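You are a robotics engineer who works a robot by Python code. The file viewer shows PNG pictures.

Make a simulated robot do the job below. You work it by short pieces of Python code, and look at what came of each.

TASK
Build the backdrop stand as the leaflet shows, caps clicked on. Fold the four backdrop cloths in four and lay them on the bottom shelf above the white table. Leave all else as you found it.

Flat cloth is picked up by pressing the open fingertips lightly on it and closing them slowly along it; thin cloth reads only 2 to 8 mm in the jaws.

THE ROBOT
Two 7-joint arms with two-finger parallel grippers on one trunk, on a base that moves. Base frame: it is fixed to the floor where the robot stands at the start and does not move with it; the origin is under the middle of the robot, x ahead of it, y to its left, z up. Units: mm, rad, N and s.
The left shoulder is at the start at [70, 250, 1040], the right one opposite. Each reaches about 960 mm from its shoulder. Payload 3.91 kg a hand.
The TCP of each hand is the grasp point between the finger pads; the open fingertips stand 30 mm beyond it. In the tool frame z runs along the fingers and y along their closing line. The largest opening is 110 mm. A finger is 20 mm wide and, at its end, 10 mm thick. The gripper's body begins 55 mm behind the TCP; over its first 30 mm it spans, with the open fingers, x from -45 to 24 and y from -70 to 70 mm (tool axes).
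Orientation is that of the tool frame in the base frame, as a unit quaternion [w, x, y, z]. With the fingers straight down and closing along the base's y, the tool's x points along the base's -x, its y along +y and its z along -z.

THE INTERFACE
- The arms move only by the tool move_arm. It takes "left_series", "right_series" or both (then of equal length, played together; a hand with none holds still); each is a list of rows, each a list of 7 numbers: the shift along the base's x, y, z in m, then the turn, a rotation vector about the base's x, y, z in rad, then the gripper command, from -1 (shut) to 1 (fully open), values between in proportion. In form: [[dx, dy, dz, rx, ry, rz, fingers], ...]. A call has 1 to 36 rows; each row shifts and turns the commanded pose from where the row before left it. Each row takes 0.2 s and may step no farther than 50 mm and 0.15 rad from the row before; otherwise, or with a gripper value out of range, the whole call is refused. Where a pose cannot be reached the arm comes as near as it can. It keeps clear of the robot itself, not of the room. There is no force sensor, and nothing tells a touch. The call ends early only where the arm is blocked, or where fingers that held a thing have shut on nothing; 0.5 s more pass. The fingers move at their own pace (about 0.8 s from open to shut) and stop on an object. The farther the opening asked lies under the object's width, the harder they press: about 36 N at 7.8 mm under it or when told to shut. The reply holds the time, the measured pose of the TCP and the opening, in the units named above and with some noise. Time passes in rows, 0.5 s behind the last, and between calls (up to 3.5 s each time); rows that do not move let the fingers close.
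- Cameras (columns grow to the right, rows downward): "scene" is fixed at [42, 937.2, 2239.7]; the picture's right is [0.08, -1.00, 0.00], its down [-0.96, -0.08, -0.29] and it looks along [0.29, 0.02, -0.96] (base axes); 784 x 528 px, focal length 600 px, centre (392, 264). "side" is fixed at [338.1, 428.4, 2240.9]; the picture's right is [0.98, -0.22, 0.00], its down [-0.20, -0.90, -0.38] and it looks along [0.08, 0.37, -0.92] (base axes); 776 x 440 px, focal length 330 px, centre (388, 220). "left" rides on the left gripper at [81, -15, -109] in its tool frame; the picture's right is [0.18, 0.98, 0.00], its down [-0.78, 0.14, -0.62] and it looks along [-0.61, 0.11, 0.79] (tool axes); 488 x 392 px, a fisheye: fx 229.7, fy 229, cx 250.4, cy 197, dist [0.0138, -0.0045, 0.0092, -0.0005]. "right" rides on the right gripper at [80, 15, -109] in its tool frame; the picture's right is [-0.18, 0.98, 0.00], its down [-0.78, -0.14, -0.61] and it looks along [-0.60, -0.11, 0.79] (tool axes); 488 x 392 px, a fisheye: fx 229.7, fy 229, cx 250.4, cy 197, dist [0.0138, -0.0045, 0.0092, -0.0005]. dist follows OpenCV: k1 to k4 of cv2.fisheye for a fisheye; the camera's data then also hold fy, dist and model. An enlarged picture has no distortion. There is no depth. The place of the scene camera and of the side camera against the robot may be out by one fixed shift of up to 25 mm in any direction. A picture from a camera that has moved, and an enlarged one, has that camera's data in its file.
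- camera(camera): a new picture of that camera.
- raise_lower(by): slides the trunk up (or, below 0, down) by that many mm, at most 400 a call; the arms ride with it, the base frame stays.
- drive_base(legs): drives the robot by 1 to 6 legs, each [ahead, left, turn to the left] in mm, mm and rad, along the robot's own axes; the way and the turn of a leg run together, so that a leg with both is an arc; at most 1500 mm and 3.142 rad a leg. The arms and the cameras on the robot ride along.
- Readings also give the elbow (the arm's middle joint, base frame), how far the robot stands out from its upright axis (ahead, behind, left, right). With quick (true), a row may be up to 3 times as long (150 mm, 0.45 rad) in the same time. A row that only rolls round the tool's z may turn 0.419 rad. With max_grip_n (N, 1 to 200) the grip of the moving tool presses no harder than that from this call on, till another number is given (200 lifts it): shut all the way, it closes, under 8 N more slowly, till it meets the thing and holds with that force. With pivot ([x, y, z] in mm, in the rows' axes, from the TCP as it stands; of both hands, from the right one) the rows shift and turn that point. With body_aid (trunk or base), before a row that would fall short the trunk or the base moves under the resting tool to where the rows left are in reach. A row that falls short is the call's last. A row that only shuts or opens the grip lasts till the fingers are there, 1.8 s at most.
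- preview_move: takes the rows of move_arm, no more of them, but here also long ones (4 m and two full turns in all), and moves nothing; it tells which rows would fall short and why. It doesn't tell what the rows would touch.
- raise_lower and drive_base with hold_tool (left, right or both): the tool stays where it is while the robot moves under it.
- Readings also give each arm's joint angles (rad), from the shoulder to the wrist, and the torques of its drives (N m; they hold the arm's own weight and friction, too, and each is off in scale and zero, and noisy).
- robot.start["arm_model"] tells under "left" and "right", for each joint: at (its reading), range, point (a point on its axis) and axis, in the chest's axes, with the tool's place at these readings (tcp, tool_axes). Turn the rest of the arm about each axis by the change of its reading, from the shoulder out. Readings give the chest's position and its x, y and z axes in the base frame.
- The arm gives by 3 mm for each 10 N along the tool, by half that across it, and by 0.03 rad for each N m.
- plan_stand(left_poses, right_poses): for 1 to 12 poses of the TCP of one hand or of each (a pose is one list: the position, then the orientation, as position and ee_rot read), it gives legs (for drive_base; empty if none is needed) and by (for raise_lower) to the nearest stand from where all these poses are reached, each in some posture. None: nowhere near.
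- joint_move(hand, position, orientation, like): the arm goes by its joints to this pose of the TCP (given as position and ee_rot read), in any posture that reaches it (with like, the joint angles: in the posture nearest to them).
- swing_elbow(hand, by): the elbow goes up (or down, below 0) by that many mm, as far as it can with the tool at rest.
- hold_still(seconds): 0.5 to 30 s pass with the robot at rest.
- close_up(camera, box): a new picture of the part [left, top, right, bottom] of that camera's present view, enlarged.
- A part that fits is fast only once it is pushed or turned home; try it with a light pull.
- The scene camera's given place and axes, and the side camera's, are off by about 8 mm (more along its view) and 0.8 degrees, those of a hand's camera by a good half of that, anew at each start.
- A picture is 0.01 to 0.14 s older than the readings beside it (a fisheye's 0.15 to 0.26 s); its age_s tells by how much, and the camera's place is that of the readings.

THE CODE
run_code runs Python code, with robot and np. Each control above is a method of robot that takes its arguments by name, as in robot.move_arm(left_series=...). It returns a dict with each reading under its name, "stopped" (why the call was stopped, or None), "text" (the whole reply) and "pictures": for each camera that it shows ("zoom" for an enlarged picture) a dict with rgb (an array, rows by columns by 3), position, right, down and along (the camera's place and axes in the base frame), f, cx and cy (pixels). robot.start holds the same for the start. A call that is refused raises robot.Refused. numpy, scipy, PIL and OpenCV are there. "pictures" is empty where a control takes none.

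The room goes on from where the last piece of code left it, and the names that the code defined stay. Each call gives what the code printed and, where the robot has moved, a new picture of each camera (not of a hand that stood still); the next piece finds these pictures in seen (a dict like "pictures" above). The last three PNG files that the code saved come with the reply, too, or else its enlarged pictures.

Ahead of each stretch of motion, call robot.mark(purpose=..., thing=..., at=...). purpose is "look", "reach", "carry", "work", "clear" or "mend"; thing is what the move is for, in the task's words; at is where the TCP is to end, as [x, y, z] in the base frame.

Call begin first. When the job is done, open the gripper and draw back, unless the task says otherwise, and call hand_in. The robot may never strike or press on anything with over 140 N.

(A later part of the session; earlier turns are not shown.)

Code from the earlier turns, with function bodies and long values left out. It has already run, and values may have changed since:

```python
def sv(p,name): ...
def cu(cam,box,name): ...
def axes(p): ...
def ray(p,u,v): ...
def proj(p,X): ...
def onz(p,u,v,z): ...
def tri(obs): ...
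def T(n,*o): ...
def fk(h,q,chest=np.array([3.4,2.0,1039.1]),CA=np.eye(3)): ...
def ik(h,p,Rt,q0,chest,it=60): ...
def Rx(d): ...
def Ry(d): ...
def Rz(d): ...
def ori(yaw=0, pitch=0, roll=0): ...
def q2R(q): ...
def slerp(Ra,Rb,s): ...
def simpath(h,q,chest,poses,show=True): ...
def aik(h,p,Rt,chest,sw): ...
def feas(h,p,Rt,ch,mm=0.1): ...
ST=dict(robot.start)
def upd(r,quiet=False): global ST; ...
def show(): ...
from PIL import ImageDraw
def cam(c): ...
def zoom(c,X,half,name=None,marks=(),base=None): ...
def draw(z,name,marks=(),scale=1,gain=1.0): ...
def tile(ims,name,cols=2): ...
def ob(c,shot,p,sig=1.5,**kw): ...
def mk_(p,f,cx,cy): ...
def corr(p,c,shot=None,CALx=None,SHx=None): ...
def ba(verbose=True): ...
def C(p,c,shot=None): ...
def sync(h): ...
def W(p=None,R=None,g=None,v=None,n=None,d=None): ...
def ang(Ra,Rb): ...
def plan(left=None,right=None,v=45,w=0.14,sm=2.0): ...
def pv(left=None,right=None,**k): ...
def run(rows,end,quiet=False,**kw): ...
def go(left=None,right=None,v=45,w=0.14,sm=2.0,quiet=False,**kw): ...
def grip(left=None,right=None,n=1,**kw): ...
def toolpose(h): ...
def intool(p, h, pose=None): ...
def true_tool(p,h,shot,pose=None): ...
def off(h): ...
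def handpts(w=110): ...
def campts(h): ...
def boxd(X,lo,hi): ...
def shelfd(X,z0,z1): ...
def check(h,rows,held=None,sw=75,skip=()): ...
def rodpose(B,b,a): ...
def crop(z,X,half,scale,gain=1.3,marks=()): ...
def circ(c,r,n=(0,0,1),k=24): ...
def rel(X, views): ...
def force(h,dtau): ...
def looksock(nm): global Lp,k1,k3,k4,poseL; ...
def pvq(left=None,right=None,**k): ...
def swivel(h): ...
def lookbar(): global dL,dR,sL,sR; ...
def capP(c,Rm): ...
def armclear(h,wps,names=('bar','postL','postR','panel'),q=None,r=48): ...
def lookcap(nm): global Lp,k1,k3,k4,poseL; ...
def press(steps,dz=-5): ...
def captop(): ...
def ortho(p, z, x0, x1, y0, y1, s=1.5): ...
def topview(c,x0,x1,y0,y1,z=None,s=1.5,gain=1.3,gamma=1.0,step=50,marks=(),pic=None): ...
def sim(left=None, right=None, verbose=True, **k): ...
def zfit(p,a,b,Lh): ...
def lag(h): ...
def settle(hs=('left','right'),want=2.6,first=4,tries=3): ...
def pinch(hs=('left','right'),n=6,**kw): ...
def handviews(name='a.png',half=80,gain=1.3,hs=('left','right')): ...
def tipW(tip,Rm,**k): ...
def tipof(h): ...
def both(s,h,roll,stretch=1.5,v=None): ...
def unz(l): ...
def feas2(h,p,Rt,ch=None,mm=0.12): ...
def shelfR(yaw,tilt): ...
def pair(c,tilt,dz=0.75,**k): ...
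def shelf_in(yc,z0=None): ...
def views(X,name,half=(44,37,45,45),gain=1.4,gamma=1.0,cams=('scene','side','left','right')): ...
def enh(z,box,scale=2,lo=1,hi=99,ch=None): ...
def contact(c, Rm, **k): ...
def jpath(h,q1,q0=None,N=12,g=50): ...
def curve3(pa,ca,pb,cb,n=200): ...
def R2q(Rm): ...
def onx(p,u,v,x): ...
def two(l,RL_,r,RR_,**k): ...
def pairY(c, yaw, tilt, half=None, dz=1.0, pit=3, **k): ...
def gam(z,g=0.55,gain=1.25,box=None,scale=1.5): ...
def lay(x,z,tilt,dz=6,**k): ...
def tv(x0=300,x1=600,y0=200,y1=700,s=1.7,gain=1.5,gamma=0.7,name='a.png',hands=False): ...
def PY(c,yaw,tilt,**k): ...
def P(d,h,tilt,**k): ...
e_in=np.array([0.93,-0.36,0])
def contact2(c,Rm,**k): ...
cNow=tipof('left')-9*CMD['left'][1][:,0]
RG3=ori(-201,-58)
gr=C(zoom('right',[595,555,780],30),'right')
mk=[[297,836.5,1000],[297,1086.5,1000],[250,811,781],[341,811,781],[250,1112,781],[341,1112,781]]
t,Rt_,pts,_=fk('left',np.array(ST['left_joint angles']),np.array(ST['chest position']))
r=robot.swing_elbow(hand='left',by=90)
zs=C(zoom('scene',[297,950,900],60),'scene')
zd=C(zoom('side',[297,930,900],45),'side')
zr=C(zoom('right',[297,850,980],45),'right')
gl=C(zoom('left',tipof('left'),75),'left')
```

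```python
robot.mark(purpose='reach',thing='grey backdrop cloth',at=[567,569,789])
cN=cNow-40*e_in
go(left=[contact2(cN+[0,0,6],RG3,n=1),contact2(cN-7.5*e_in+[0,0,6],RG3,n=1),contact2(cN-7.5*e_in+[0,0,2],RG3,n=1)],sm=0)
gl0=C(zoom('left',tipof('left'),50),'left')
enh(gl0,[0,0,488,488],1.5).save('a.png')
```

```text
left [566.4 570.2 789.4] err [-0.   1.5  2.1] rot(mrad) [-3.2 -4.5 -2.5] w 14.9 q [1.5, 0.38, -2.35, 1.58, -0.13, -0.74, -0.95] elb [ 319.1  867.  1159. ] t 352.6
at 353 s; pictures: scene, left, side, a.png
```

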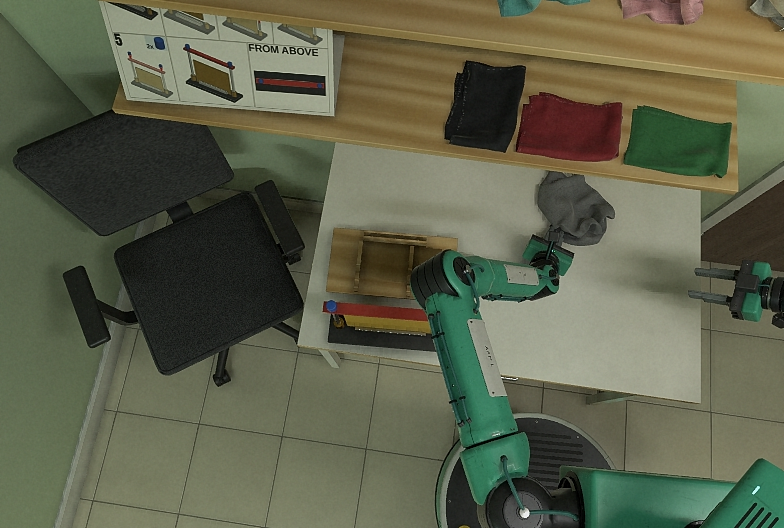

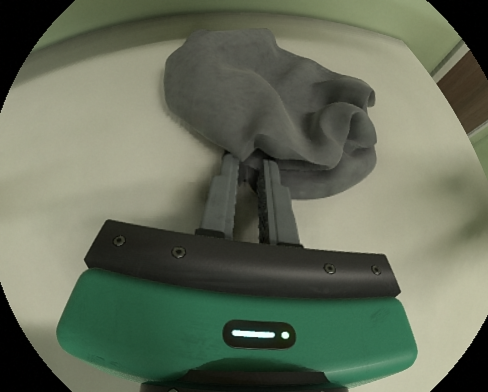

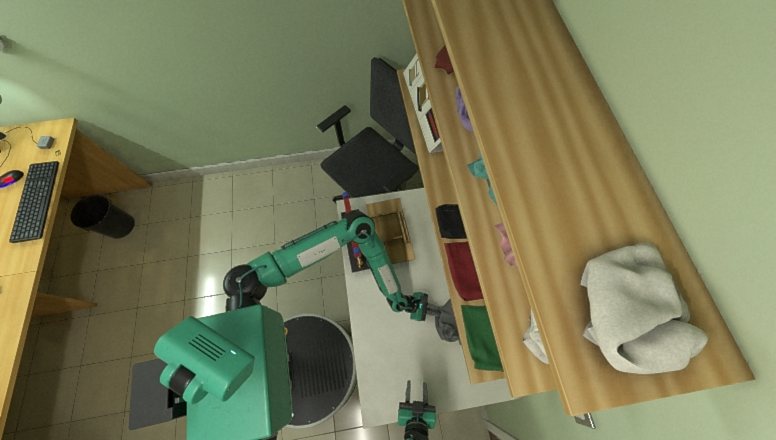

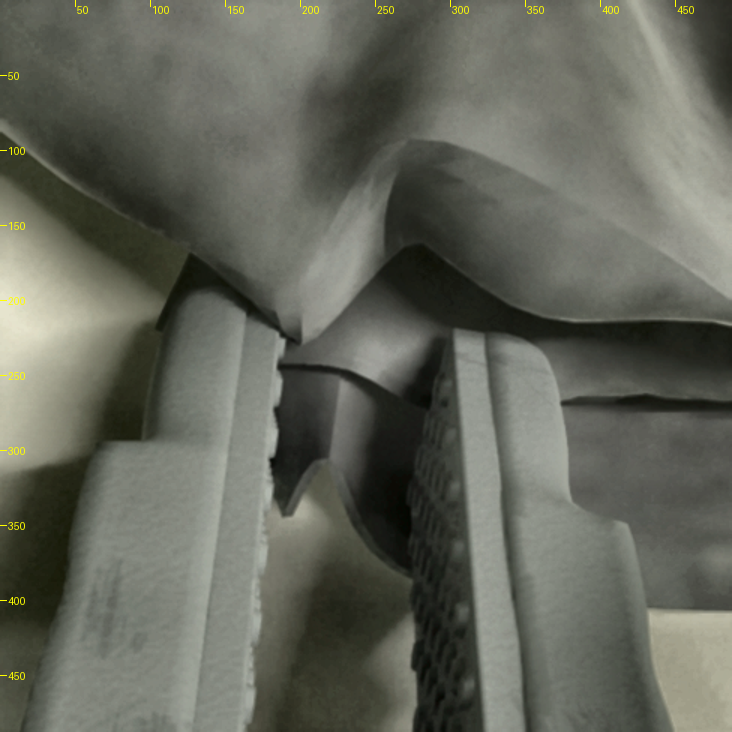

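```python
p,Rm=toolpose('left')
def totool(X): return np.round(Rm.T@(X-p),1)
for nm,uv,zs_ in [('hem1 right',(450,407),(766,)),('hem1 at pad',(272,383),(766,770)),('ridge top',(215,305),(774,778,782)),('corner',(192,343),(768,772)),('hem2 right',(400,265),(768,772)),('hem2 pad',(284,271),(768,772)),('hem2 mid',(215,244),(772,776,780,784)),('corner2',(105,218),(768,774)),('beak',(200,228),(785,795))]:
    print(nm,[(z,totool(onz(gl0,*uv,z)).tolist()) for z in zs_])
print([np.round(proj(gl0,p+Rm@np.array([x,7.5,30]))) for x in (10,-10)])
```

```text
hem1 right [(766, [-14.8, 36.9, 20.6])]
hem1 at pad [(766, [-14.9, 8.7, 20.4]), (770, [-12.3, 8.1, 17.0])]
ridge top [(774, [-4.0, -1.9, 22.8]), (778, [-1.6, -2.2, 19.1]), (782, [0.8, -2.5, 15.4])]
corner [(768, [-11.2, -4.3, 22.6]), (772, [-8.7, -4.5, 19.0])]
hem2 right [(768, [-1.4, 27.3, 38.5]), (772, [0.8, 26.2, 34.5])]
hem2 pad [(768, [-3.7, 8.7, 34.8]), (772, [-1.4, 8.1, 30.9])]
hem2 mid [(772, [0.1, -2.8, 33.3]), (776, [2.4, -3.1, 29.3]), (780, [4.6, -3.4, 25.4]), (784, [6.9, -3.7, 21.4])]
corner2 [(768, [-1.4, -20.0, 38.5]), (774, [2.0, -19.7, 32.5])]
beak [(785, [8.6, -6.1, 22.2]), (795, [14.1, -6.6, 12.2])]
[array([296., 208.]), array([269., 320.])]
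at 353 s; pictures: none, as the robot has not moved
```

```python
c1=cN-7.5*e_in
go(left=[contact2(c1+[0,0,7.5],RG3,n=2),contact2(c1-6.5*e_in+[0,0,7.5],RG3,n=2),contact2(c1-6.5*e_in+[0,0,4],RG3,n=1)],sm=0)
gl0=C(zoom('left',tipof('left'),50),'left')
enh(gl0,[0,0,488,488],1.5).save('b.png')
```

```text
left [560.7 572.9 789.8] err [0.3 1.9 0.5] rot(mrad) [ 0.3 -0.6 -3.3] w 15.0 q [1.42, 0.46, -2.21, 1.6, -0.11, -0.73, -1.13] elb [ 303.2  895.1 1131.1] t 353.9
at 354 s; pictures: scene, left, side, b.png
```

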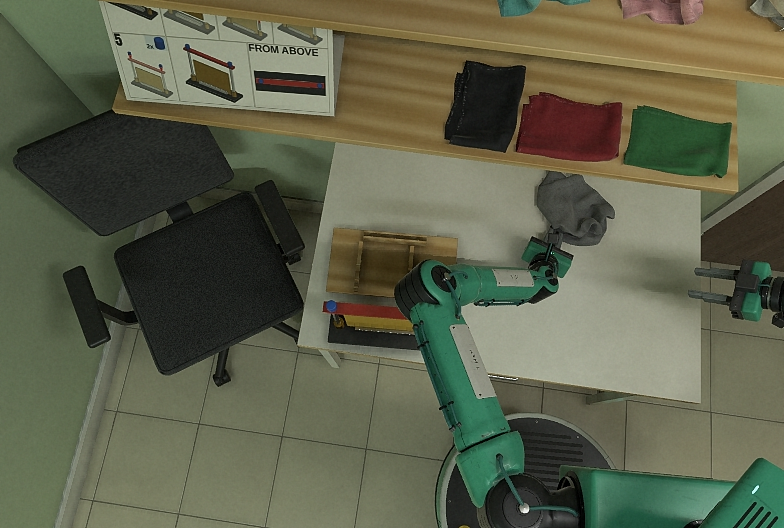

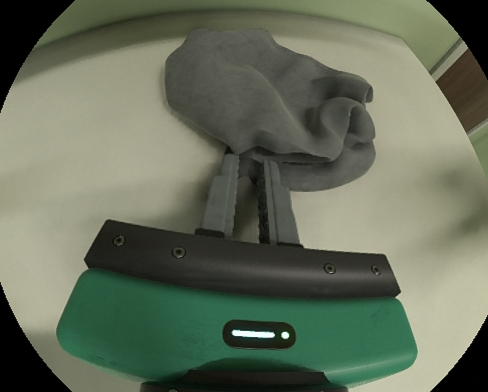

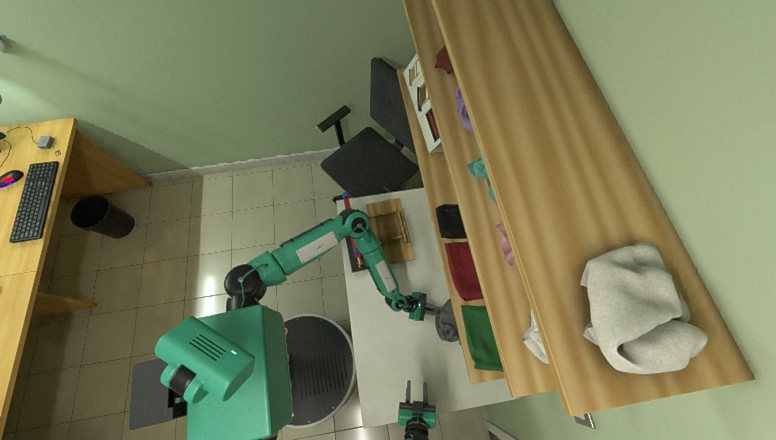

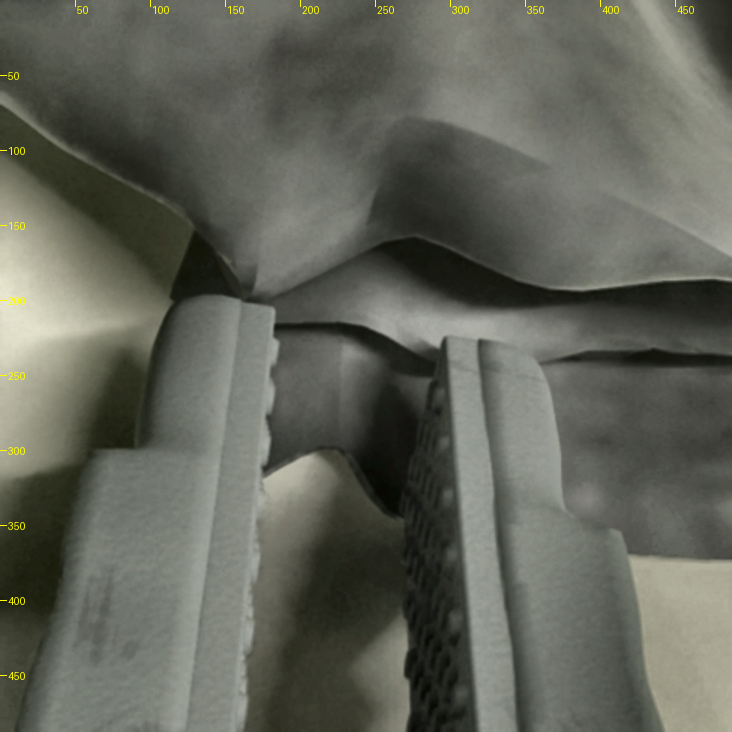

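```python
c2=c1-5*e_in
go(left=[contact2(c2+[0,0,1.0],RG3,n=1)],sm=0,quiet=True)
pinch(('left',),n=3)
gl0=C(zoom('left',tipof('left'),50),'left'); gr=C(zoom('right',tipof('left'),25),'right')
tile([enh(gl0,[0,0,488,488],1.5),enh(gr,[0,0,488,488],1.5)],'a.png')
```

```text
left [561.9 572.  789. ] err [0.1 1.5 2.7] rot(mrad) [-5.4 -6.8 -3.6] w 1.3 q [1.41, 0.46, -2.2, 1.59, -0.12, -0.73, -1.12] elb [ 303.  895. 1128.] t 355.9
at 356 s; pictures: scene, left, side, a.png
```

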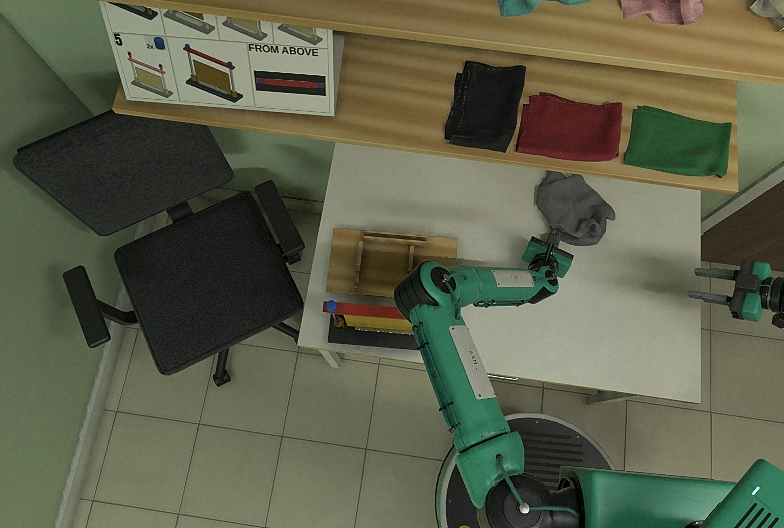

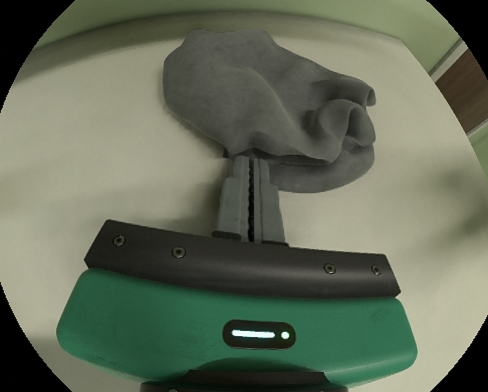

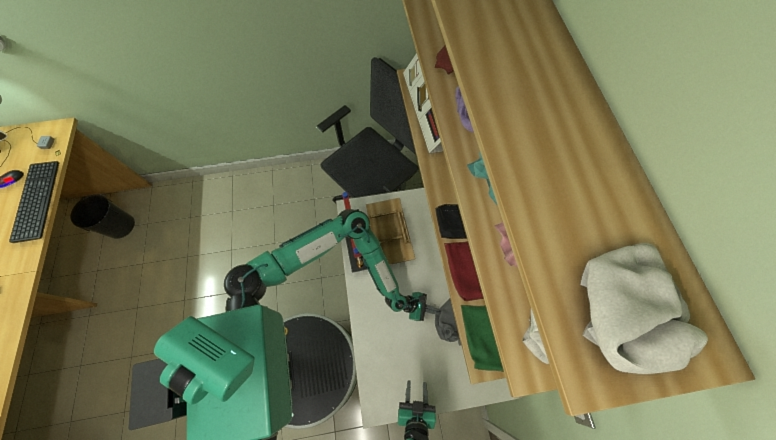

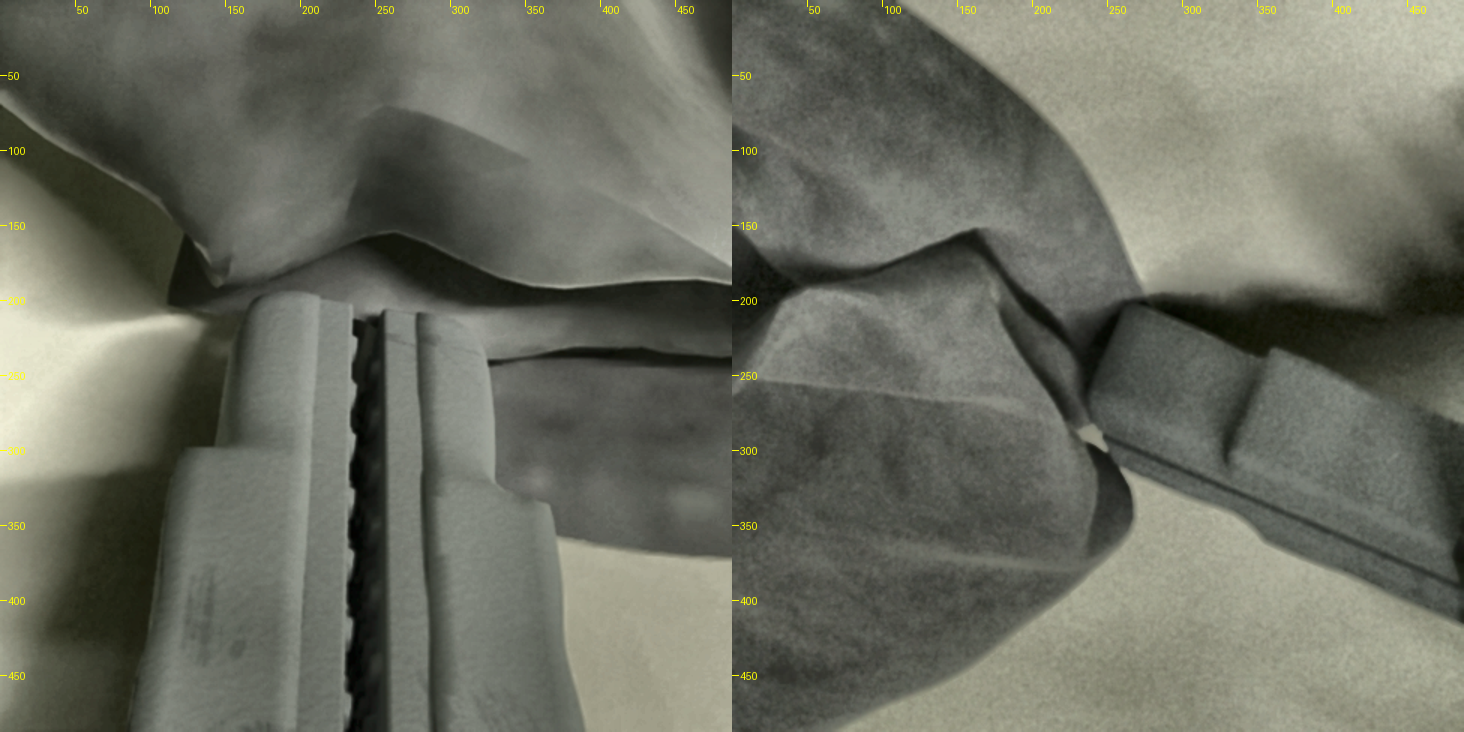

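```python
robot.mark(purpose='carry',thing='grey backdrop cloth',at=[420,545,1268])
t0=tipof('left')
L=[tipW(t0+[-3,1,18],ori(-201,-48),v=12),tipW(t0+[-25,5,65],ori(-201,-32),v=25)]
rows,end,ok=sim(L,None,sm=0.8)
if ok: run(rows,end)
gl0=C(zoom('left',tipof('left'),90),'left'); gr=C(zoom('right',tipof('left')+[20,0,-20],45),'right')
tile([enh(gl0,[0,0,488,488],1.5),enh(gr,[0,0,488,488],1.5)],'b.png')
```

```text
5 rows; ik err 0.000 limit (0.02, 'left', 3, 4) {('l', 'hand', 'table'): (10, 0), ('l', 'arm', 'postR'): (28, 0)}
   every row is in reach
   left [1.87, 0.24, -2.55, 1.65, 0.96, -0.43, -1.56] [ 322.6  812.2 1303. ]
left [546.2 573.1 860.5] err [ 0.5  1.  -0.4] rot(mrad) [1.2 0.3 5.1] w 1.2 q [1.71, 0.42, -2.24, 1.67, 0.97, -0.66, -1.84] elb [ 314.2  881.1 1238.1] t 357.4
at 357 s; pictures: scene, left, side, b.png
```

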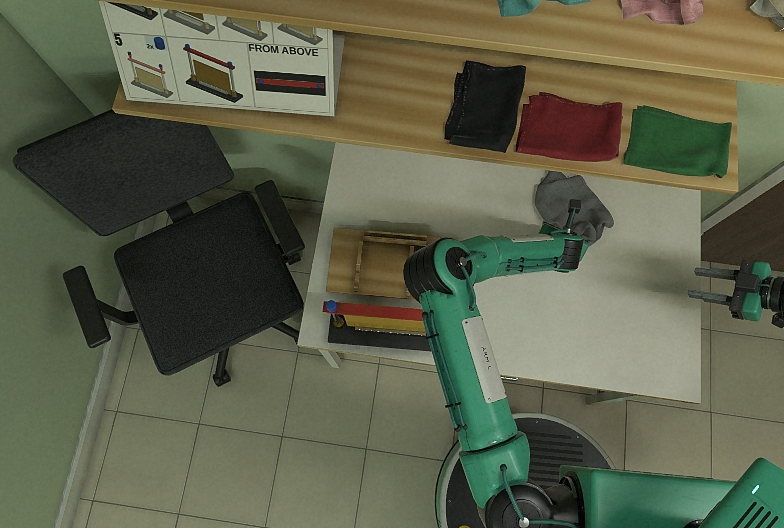

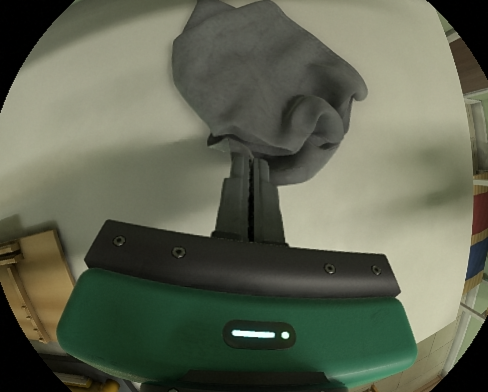

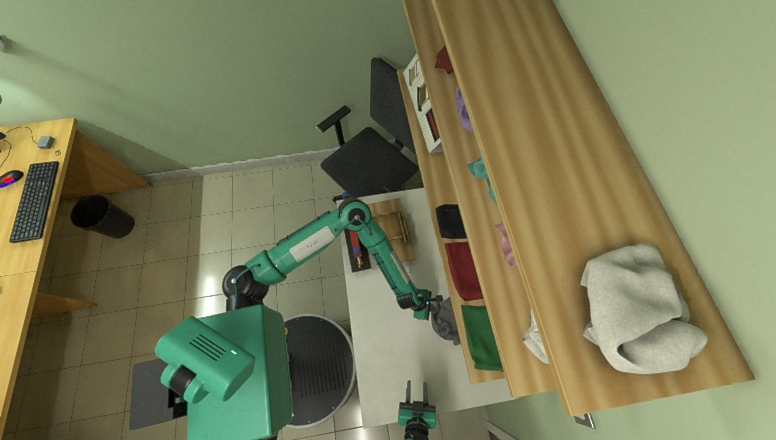

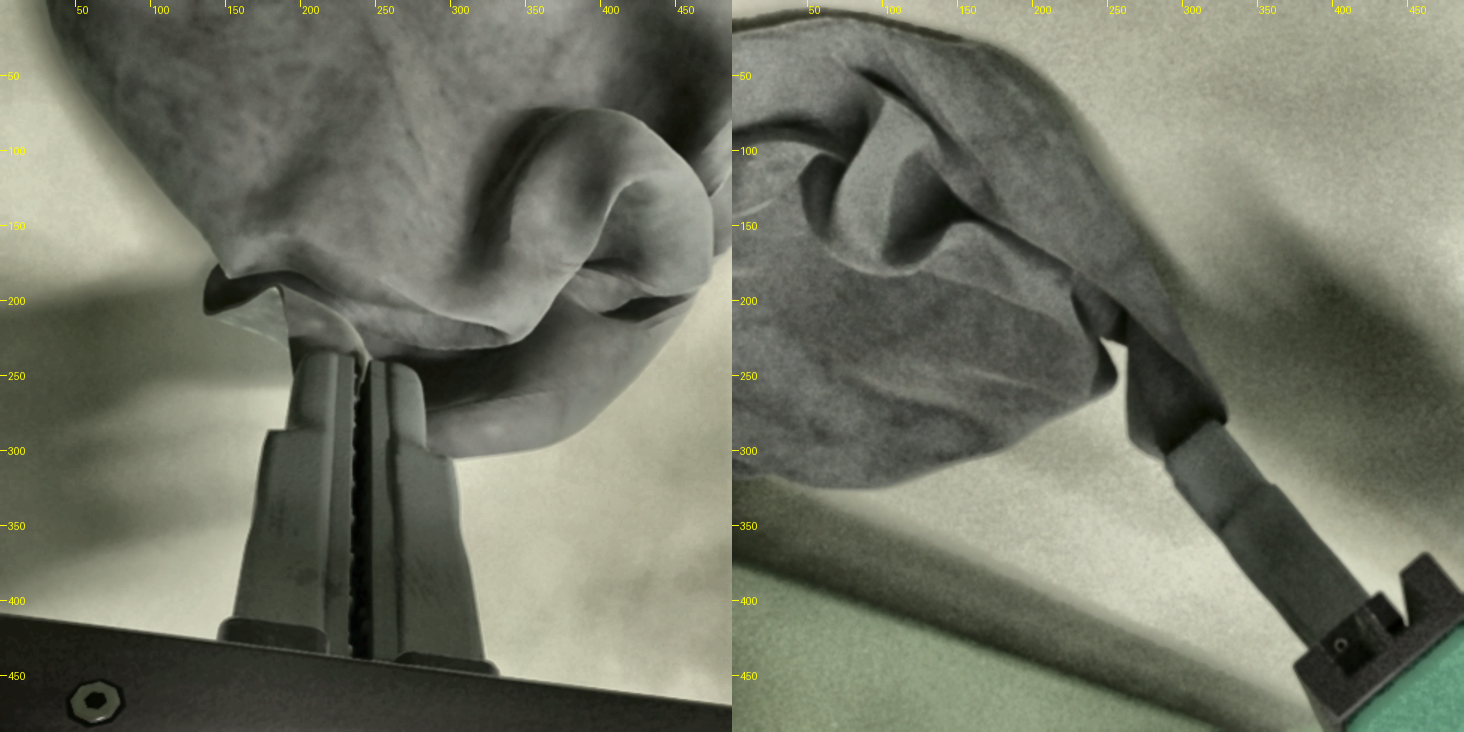

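```python
L=[tipW([490,570,930],ori(-195,-26)),tipW([440,550,1100],ori(-185,-20)),tipW([425,535,1245],ori(-180,-18))]
rows,end,ok=sim(L,None,sm=1.5)
if ok: run(rows,end)
gl=C(zoom('left',[430,530,1080],90),'left'); gs=C(zoom('scene',[410,520,1000],50),'scene'); gr=C(zoom('right',[420,520,1000],115),'right'); gd=C(zoom('side',[420,520,1050],32),'side')
tile([enh(gl,[0,0,488,488],1.5),enh(gs,[100,0,700,528],1.39),enh(gr,[0,0,488,488],1.5),enh(gd,[100,0,700,440],1.39)],'a.png')
```

```text
12 rows; ik err 0.000 limit (0.32, 'left', 3, 0) {}
   every row is in reach
   left [2.37, 0.42, -1.88, 1.76, 1.99, -1.4, -1.9] [ 209.3  874.7 1464.8]
left [ 416.8  535.8 1273. ] err [ 1.1  0.8 -0.5] rot(mrad) [ 2.3  2.9 -1.7] w 1.2 q [2.32, 0.43, -1.81, 1.76, 1.95, -1.45, -1.88] elb [ 219.  882. 1450.] t 360.3
at 362 s; pictures: scene, left, side, a.png
```

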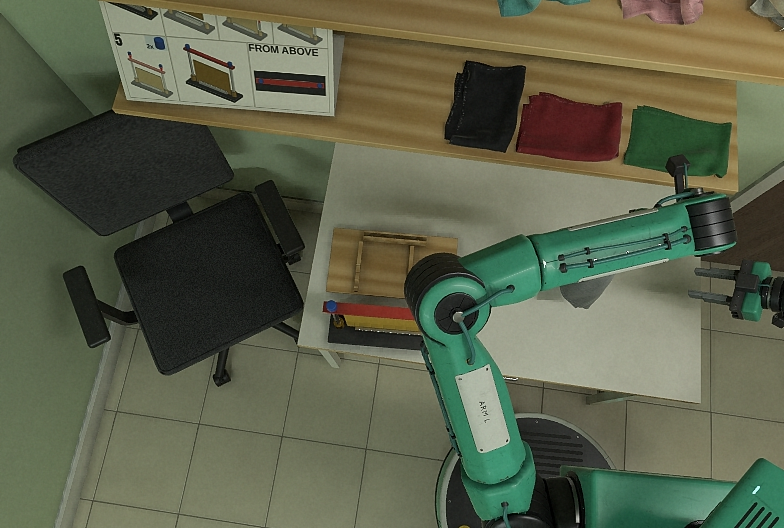

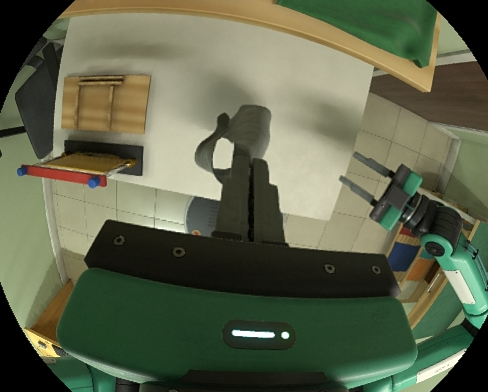

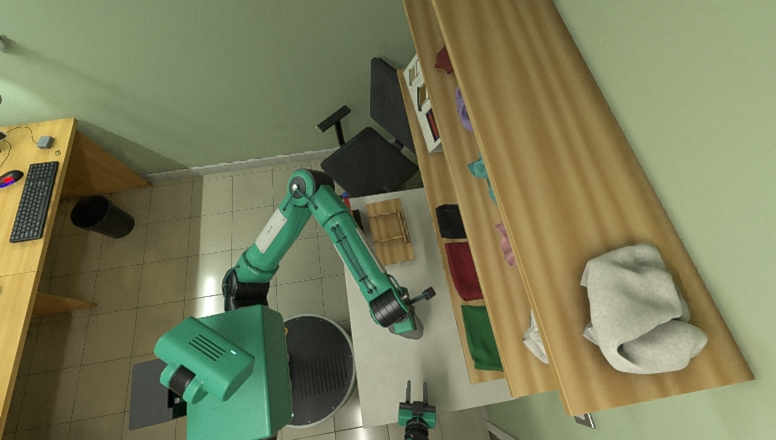

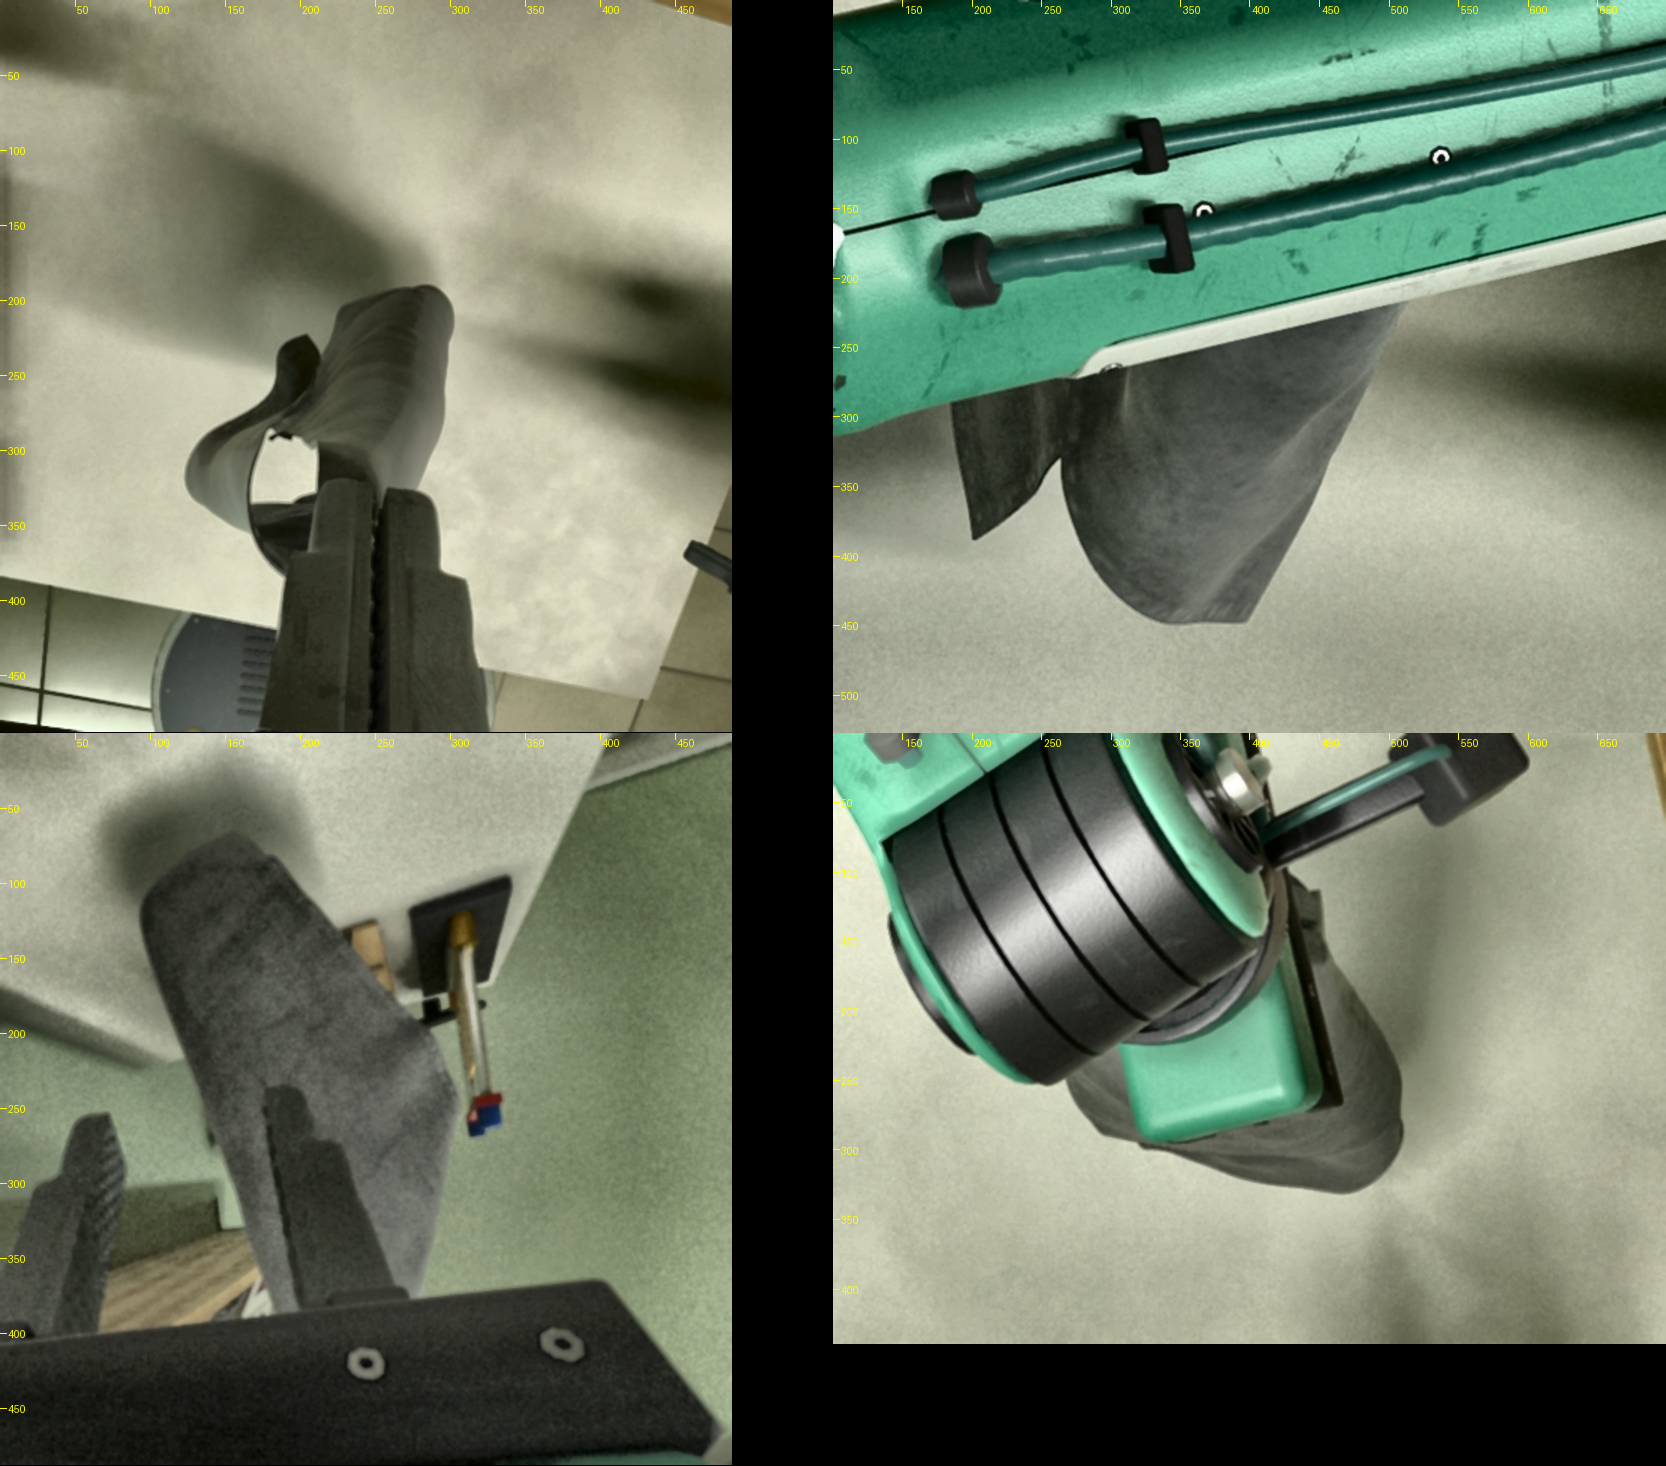

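```python
gl2=C(zoom('left',onz(gl,205,290,1000),42),'left'); gs2=C(zoom('scene',[400,560,950],36),'scene')
im=enh(gl2,[0,0,488,488],1.8); d=ImageDraw.Draw(im)
for nm,uv,col in [('tip',(201,388),(255,0,0)),('notch',(263,330),(0,255,255)),('lobe',(345,449),(255,255,0)),('lobe2',(397,447),(255,0,255))]:
    for zz in range(800,1101,50):
        X=onz(gs,*uv,zz); a,b=proj(gl2,X)*1.8; d.ellipse([a-2,b-2,a+2,b+2],fill=col); d.text((a+3,b),str(zz),fill=col)
tile([im,enh(gs2,[100,0,700,528],1.5)],'b.png')
print(tri([(gs,397,447),(gr,305,245)]),tri([(gs,201,388),(gr,180,82)]),tri([(gr,155,66),(gl,285,190)]),tri([(gr,93,120),(gl,285,190)]))
```

```text
(array([332.9, 522.5, 991.1]), [7.7, 7.7]) (array([409.2, 546.3, 804.9]), [20.5, 20.5]) (array([472.1, 496.9, 815.5]), [32.7, 32.7]) (array([502.8, 492.4, 844.7]), [0.8, 0.8])
at 365 s; pictures: b.png
```

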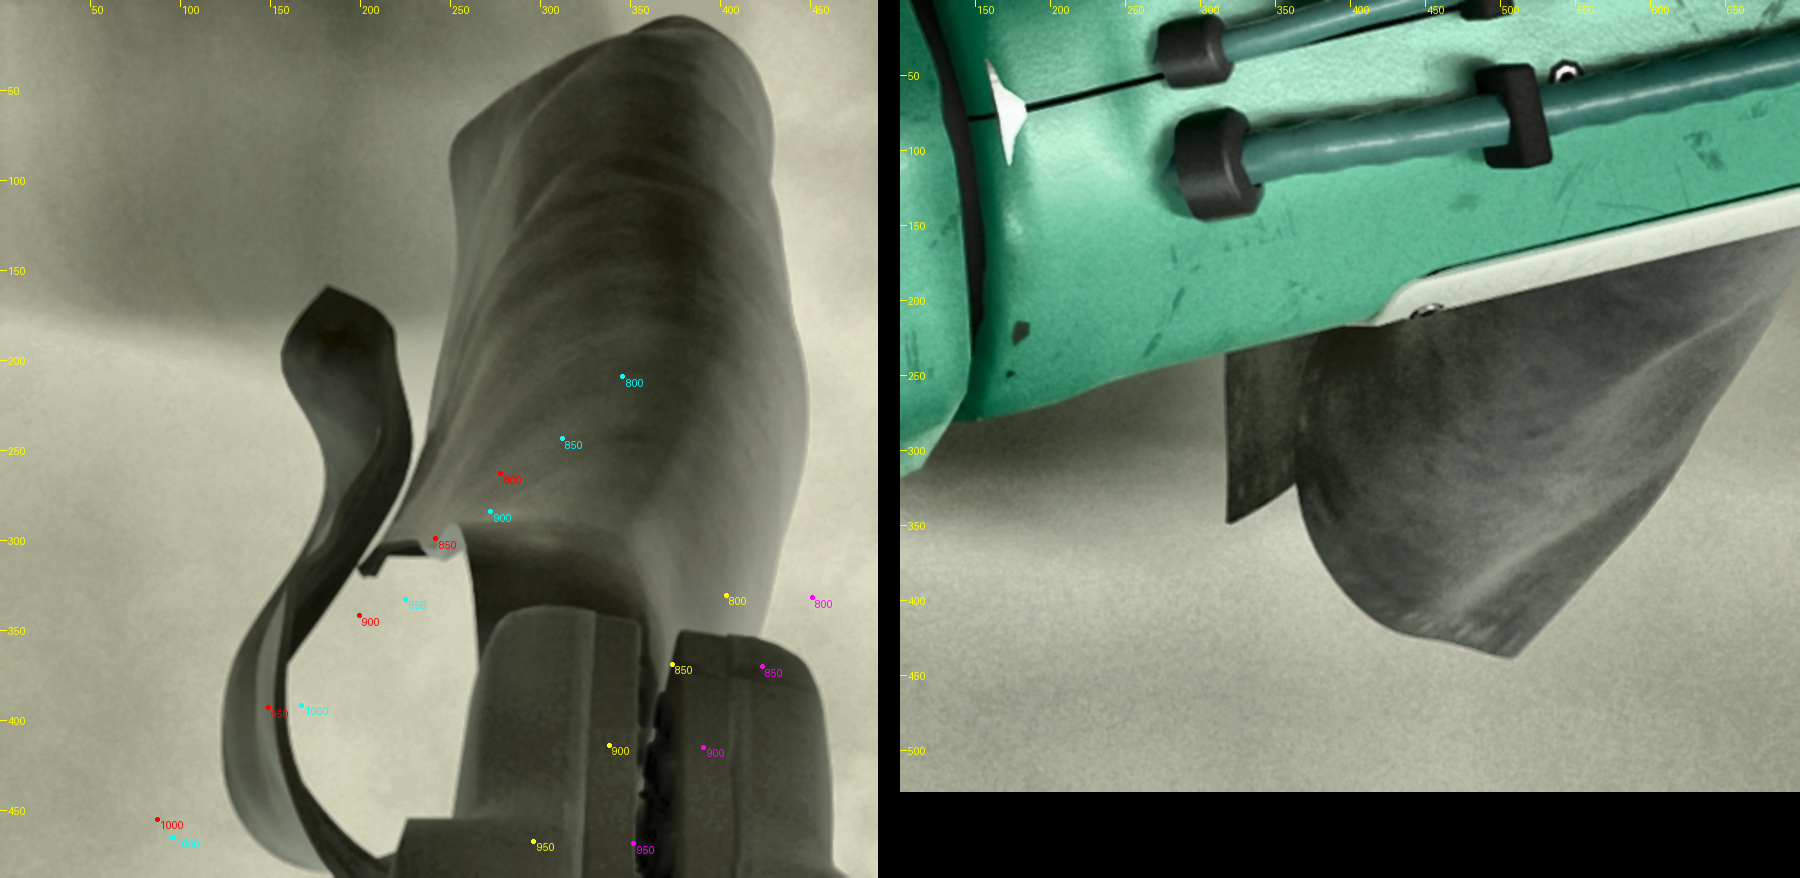

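```python
print([np.round(onz(gl2,182,158,z)) for z in (960,1000,1040)])
L=[tipW([428,525,1245],Ry(-12)@ori(-85,0)),tipW([432,515,1245],Ry(-6)@ori(10,0))]
rows,end,ok=sim(L,None,sm=2,w=0.14)
robot.mark(purpose='work',thing='grey backdrop cloth',at=[429,515,1275])
if ok: run(rows,end)
def four(X,name,h=(80,50,115,32)):
    global gl,gs,gr,gd
    gl=C(zoom('left',X+np.array([0,0,60]),h[0]),'left'); gr=C(zoom('right',X,h[2]),'right'); gs=C(zoom('scene',X,h[1]),'scene'); gd=C(zoom('side',X,h[3]),'side')
    tile([enh(gl,[0,0,488,488],1.5),enh(gs,[100,0,700,528],1.39),enh(gr,[0,0,488,488],1.5),enh(gd,[100,0,700,440],1.39)],name)
four(np.array([420,510,1000.]),'a.png')
```

```text
[array([438., 585., 960.]), array([ 440.,  582., 1000.]), array([ 442.,  579., 1040.])]
26 rows; ik err 0.000 limit (0.25, 'left', 3, 25) {}
   every row is in reach
   left [2.6, 0.17, -2.31, 1.57, 2.55, -1.26, 1.04] [ 160.4  780.2 1535.4]
left [ 429.1  516.5 1274.6] err [ 0.2  1.5 -0.2] rot(mrad) [ 5.5 -3.3 -1.8] w 1.2 q [2.46, 0.27, -2.08, 1.57, 2.33, -1.39, 1.2] elb [ 197.1  823.  1497.1] t 370.8
at 373 s; pictures: scene, left, side, a.png
```

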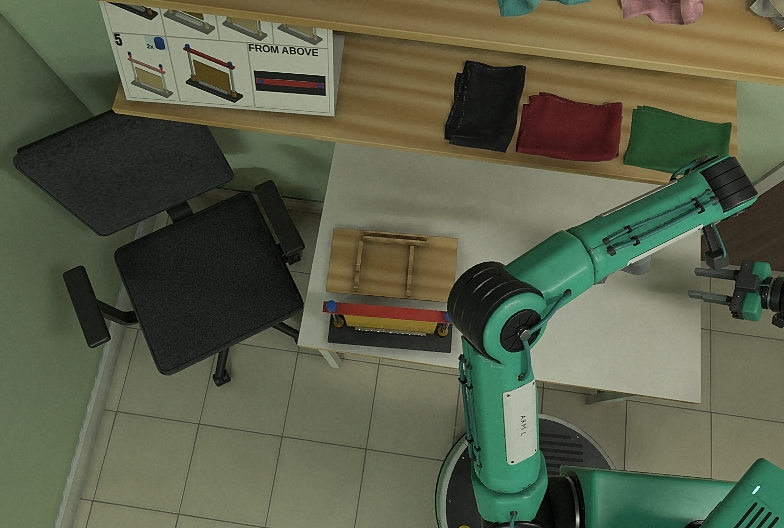

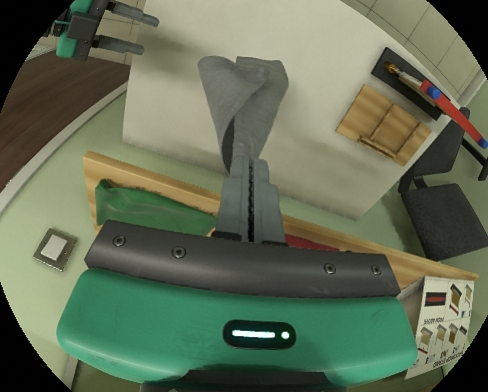

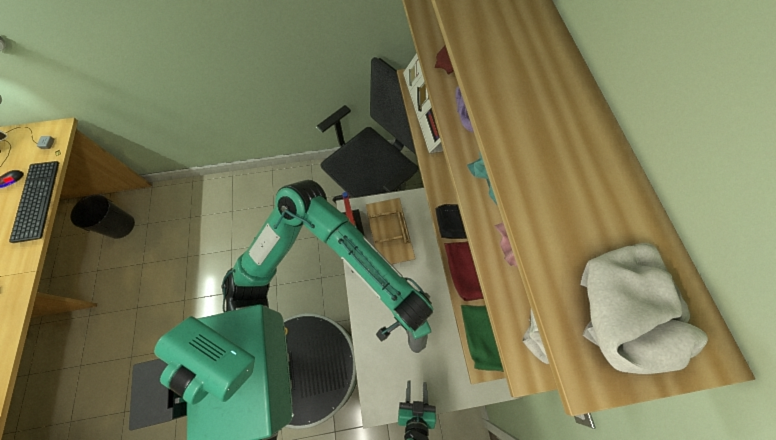

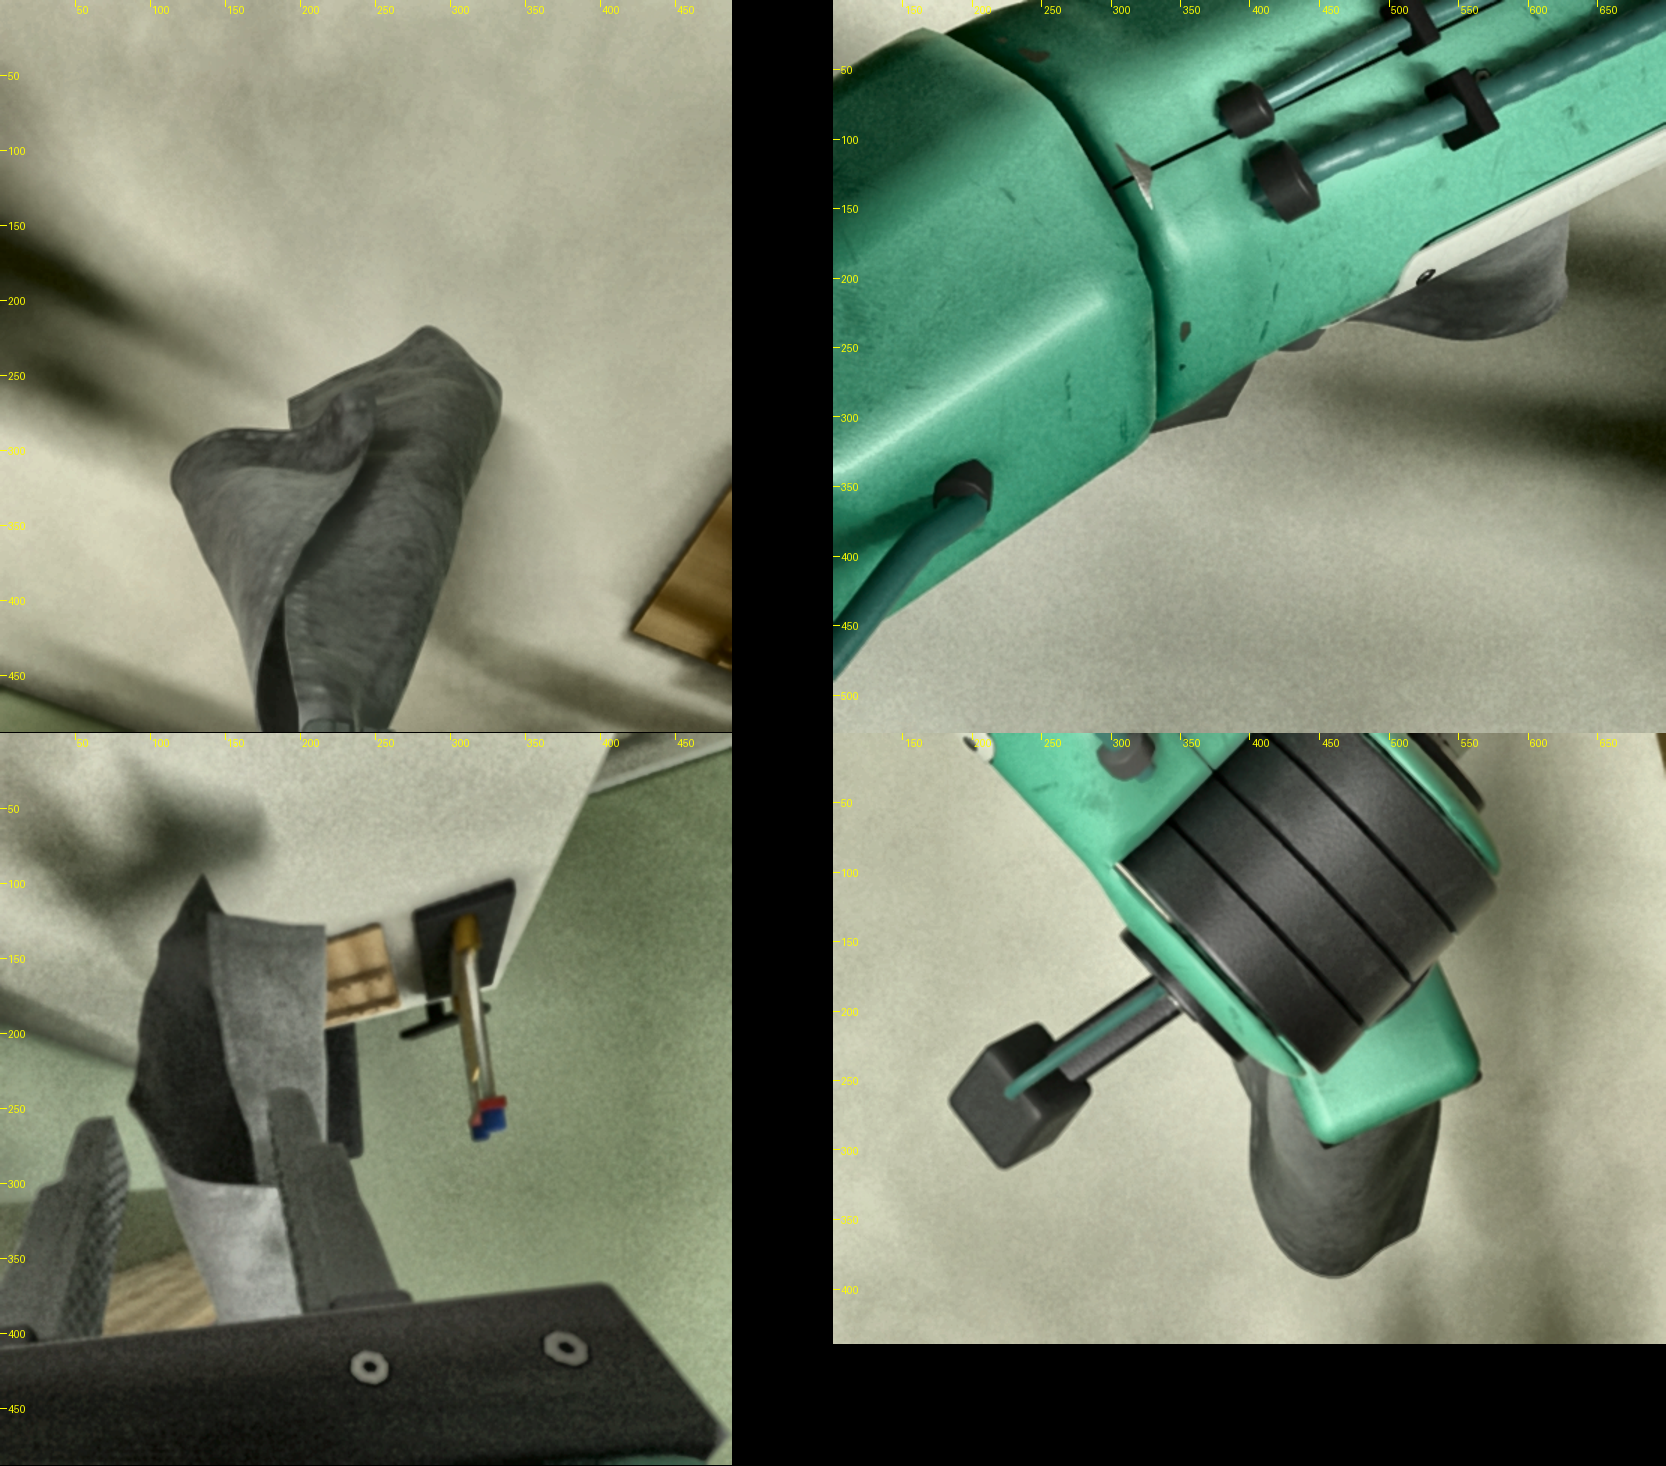

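```python
X0=onz(gl,230,280,1010)
gl2=C(zoom('left',X0,36),'left'); gr2=C(zoom('right',[420,490,1010],60),'right'); gs2=C(zoom('scene',[410,490,1000],26),'scene')
tile([enh(gl2,[0,0,488,488],1.6),enh(gr2,[0,0,488,488],1.6),enh(gs2,[100,0,700,528],1.3)],'b.png')
for z in (980,1000,1020,1040): X=onz(gl,247,262,z); print(np.round(X),np.round(proj(gr2,X)),np.round(proj(gs2,X)))
```

```text
[413. 509. 980.] [257. 180.] [297. 216.]
[ 409.  508. 1000.] [274. 231.] [336. 208.]
[ 405.  507. 1020.] [291. 283.] [375. 201.]
[ 402.  506. 1040.] [309. 336.] [416. 193.]
at 374 s; pictures: b.png
```

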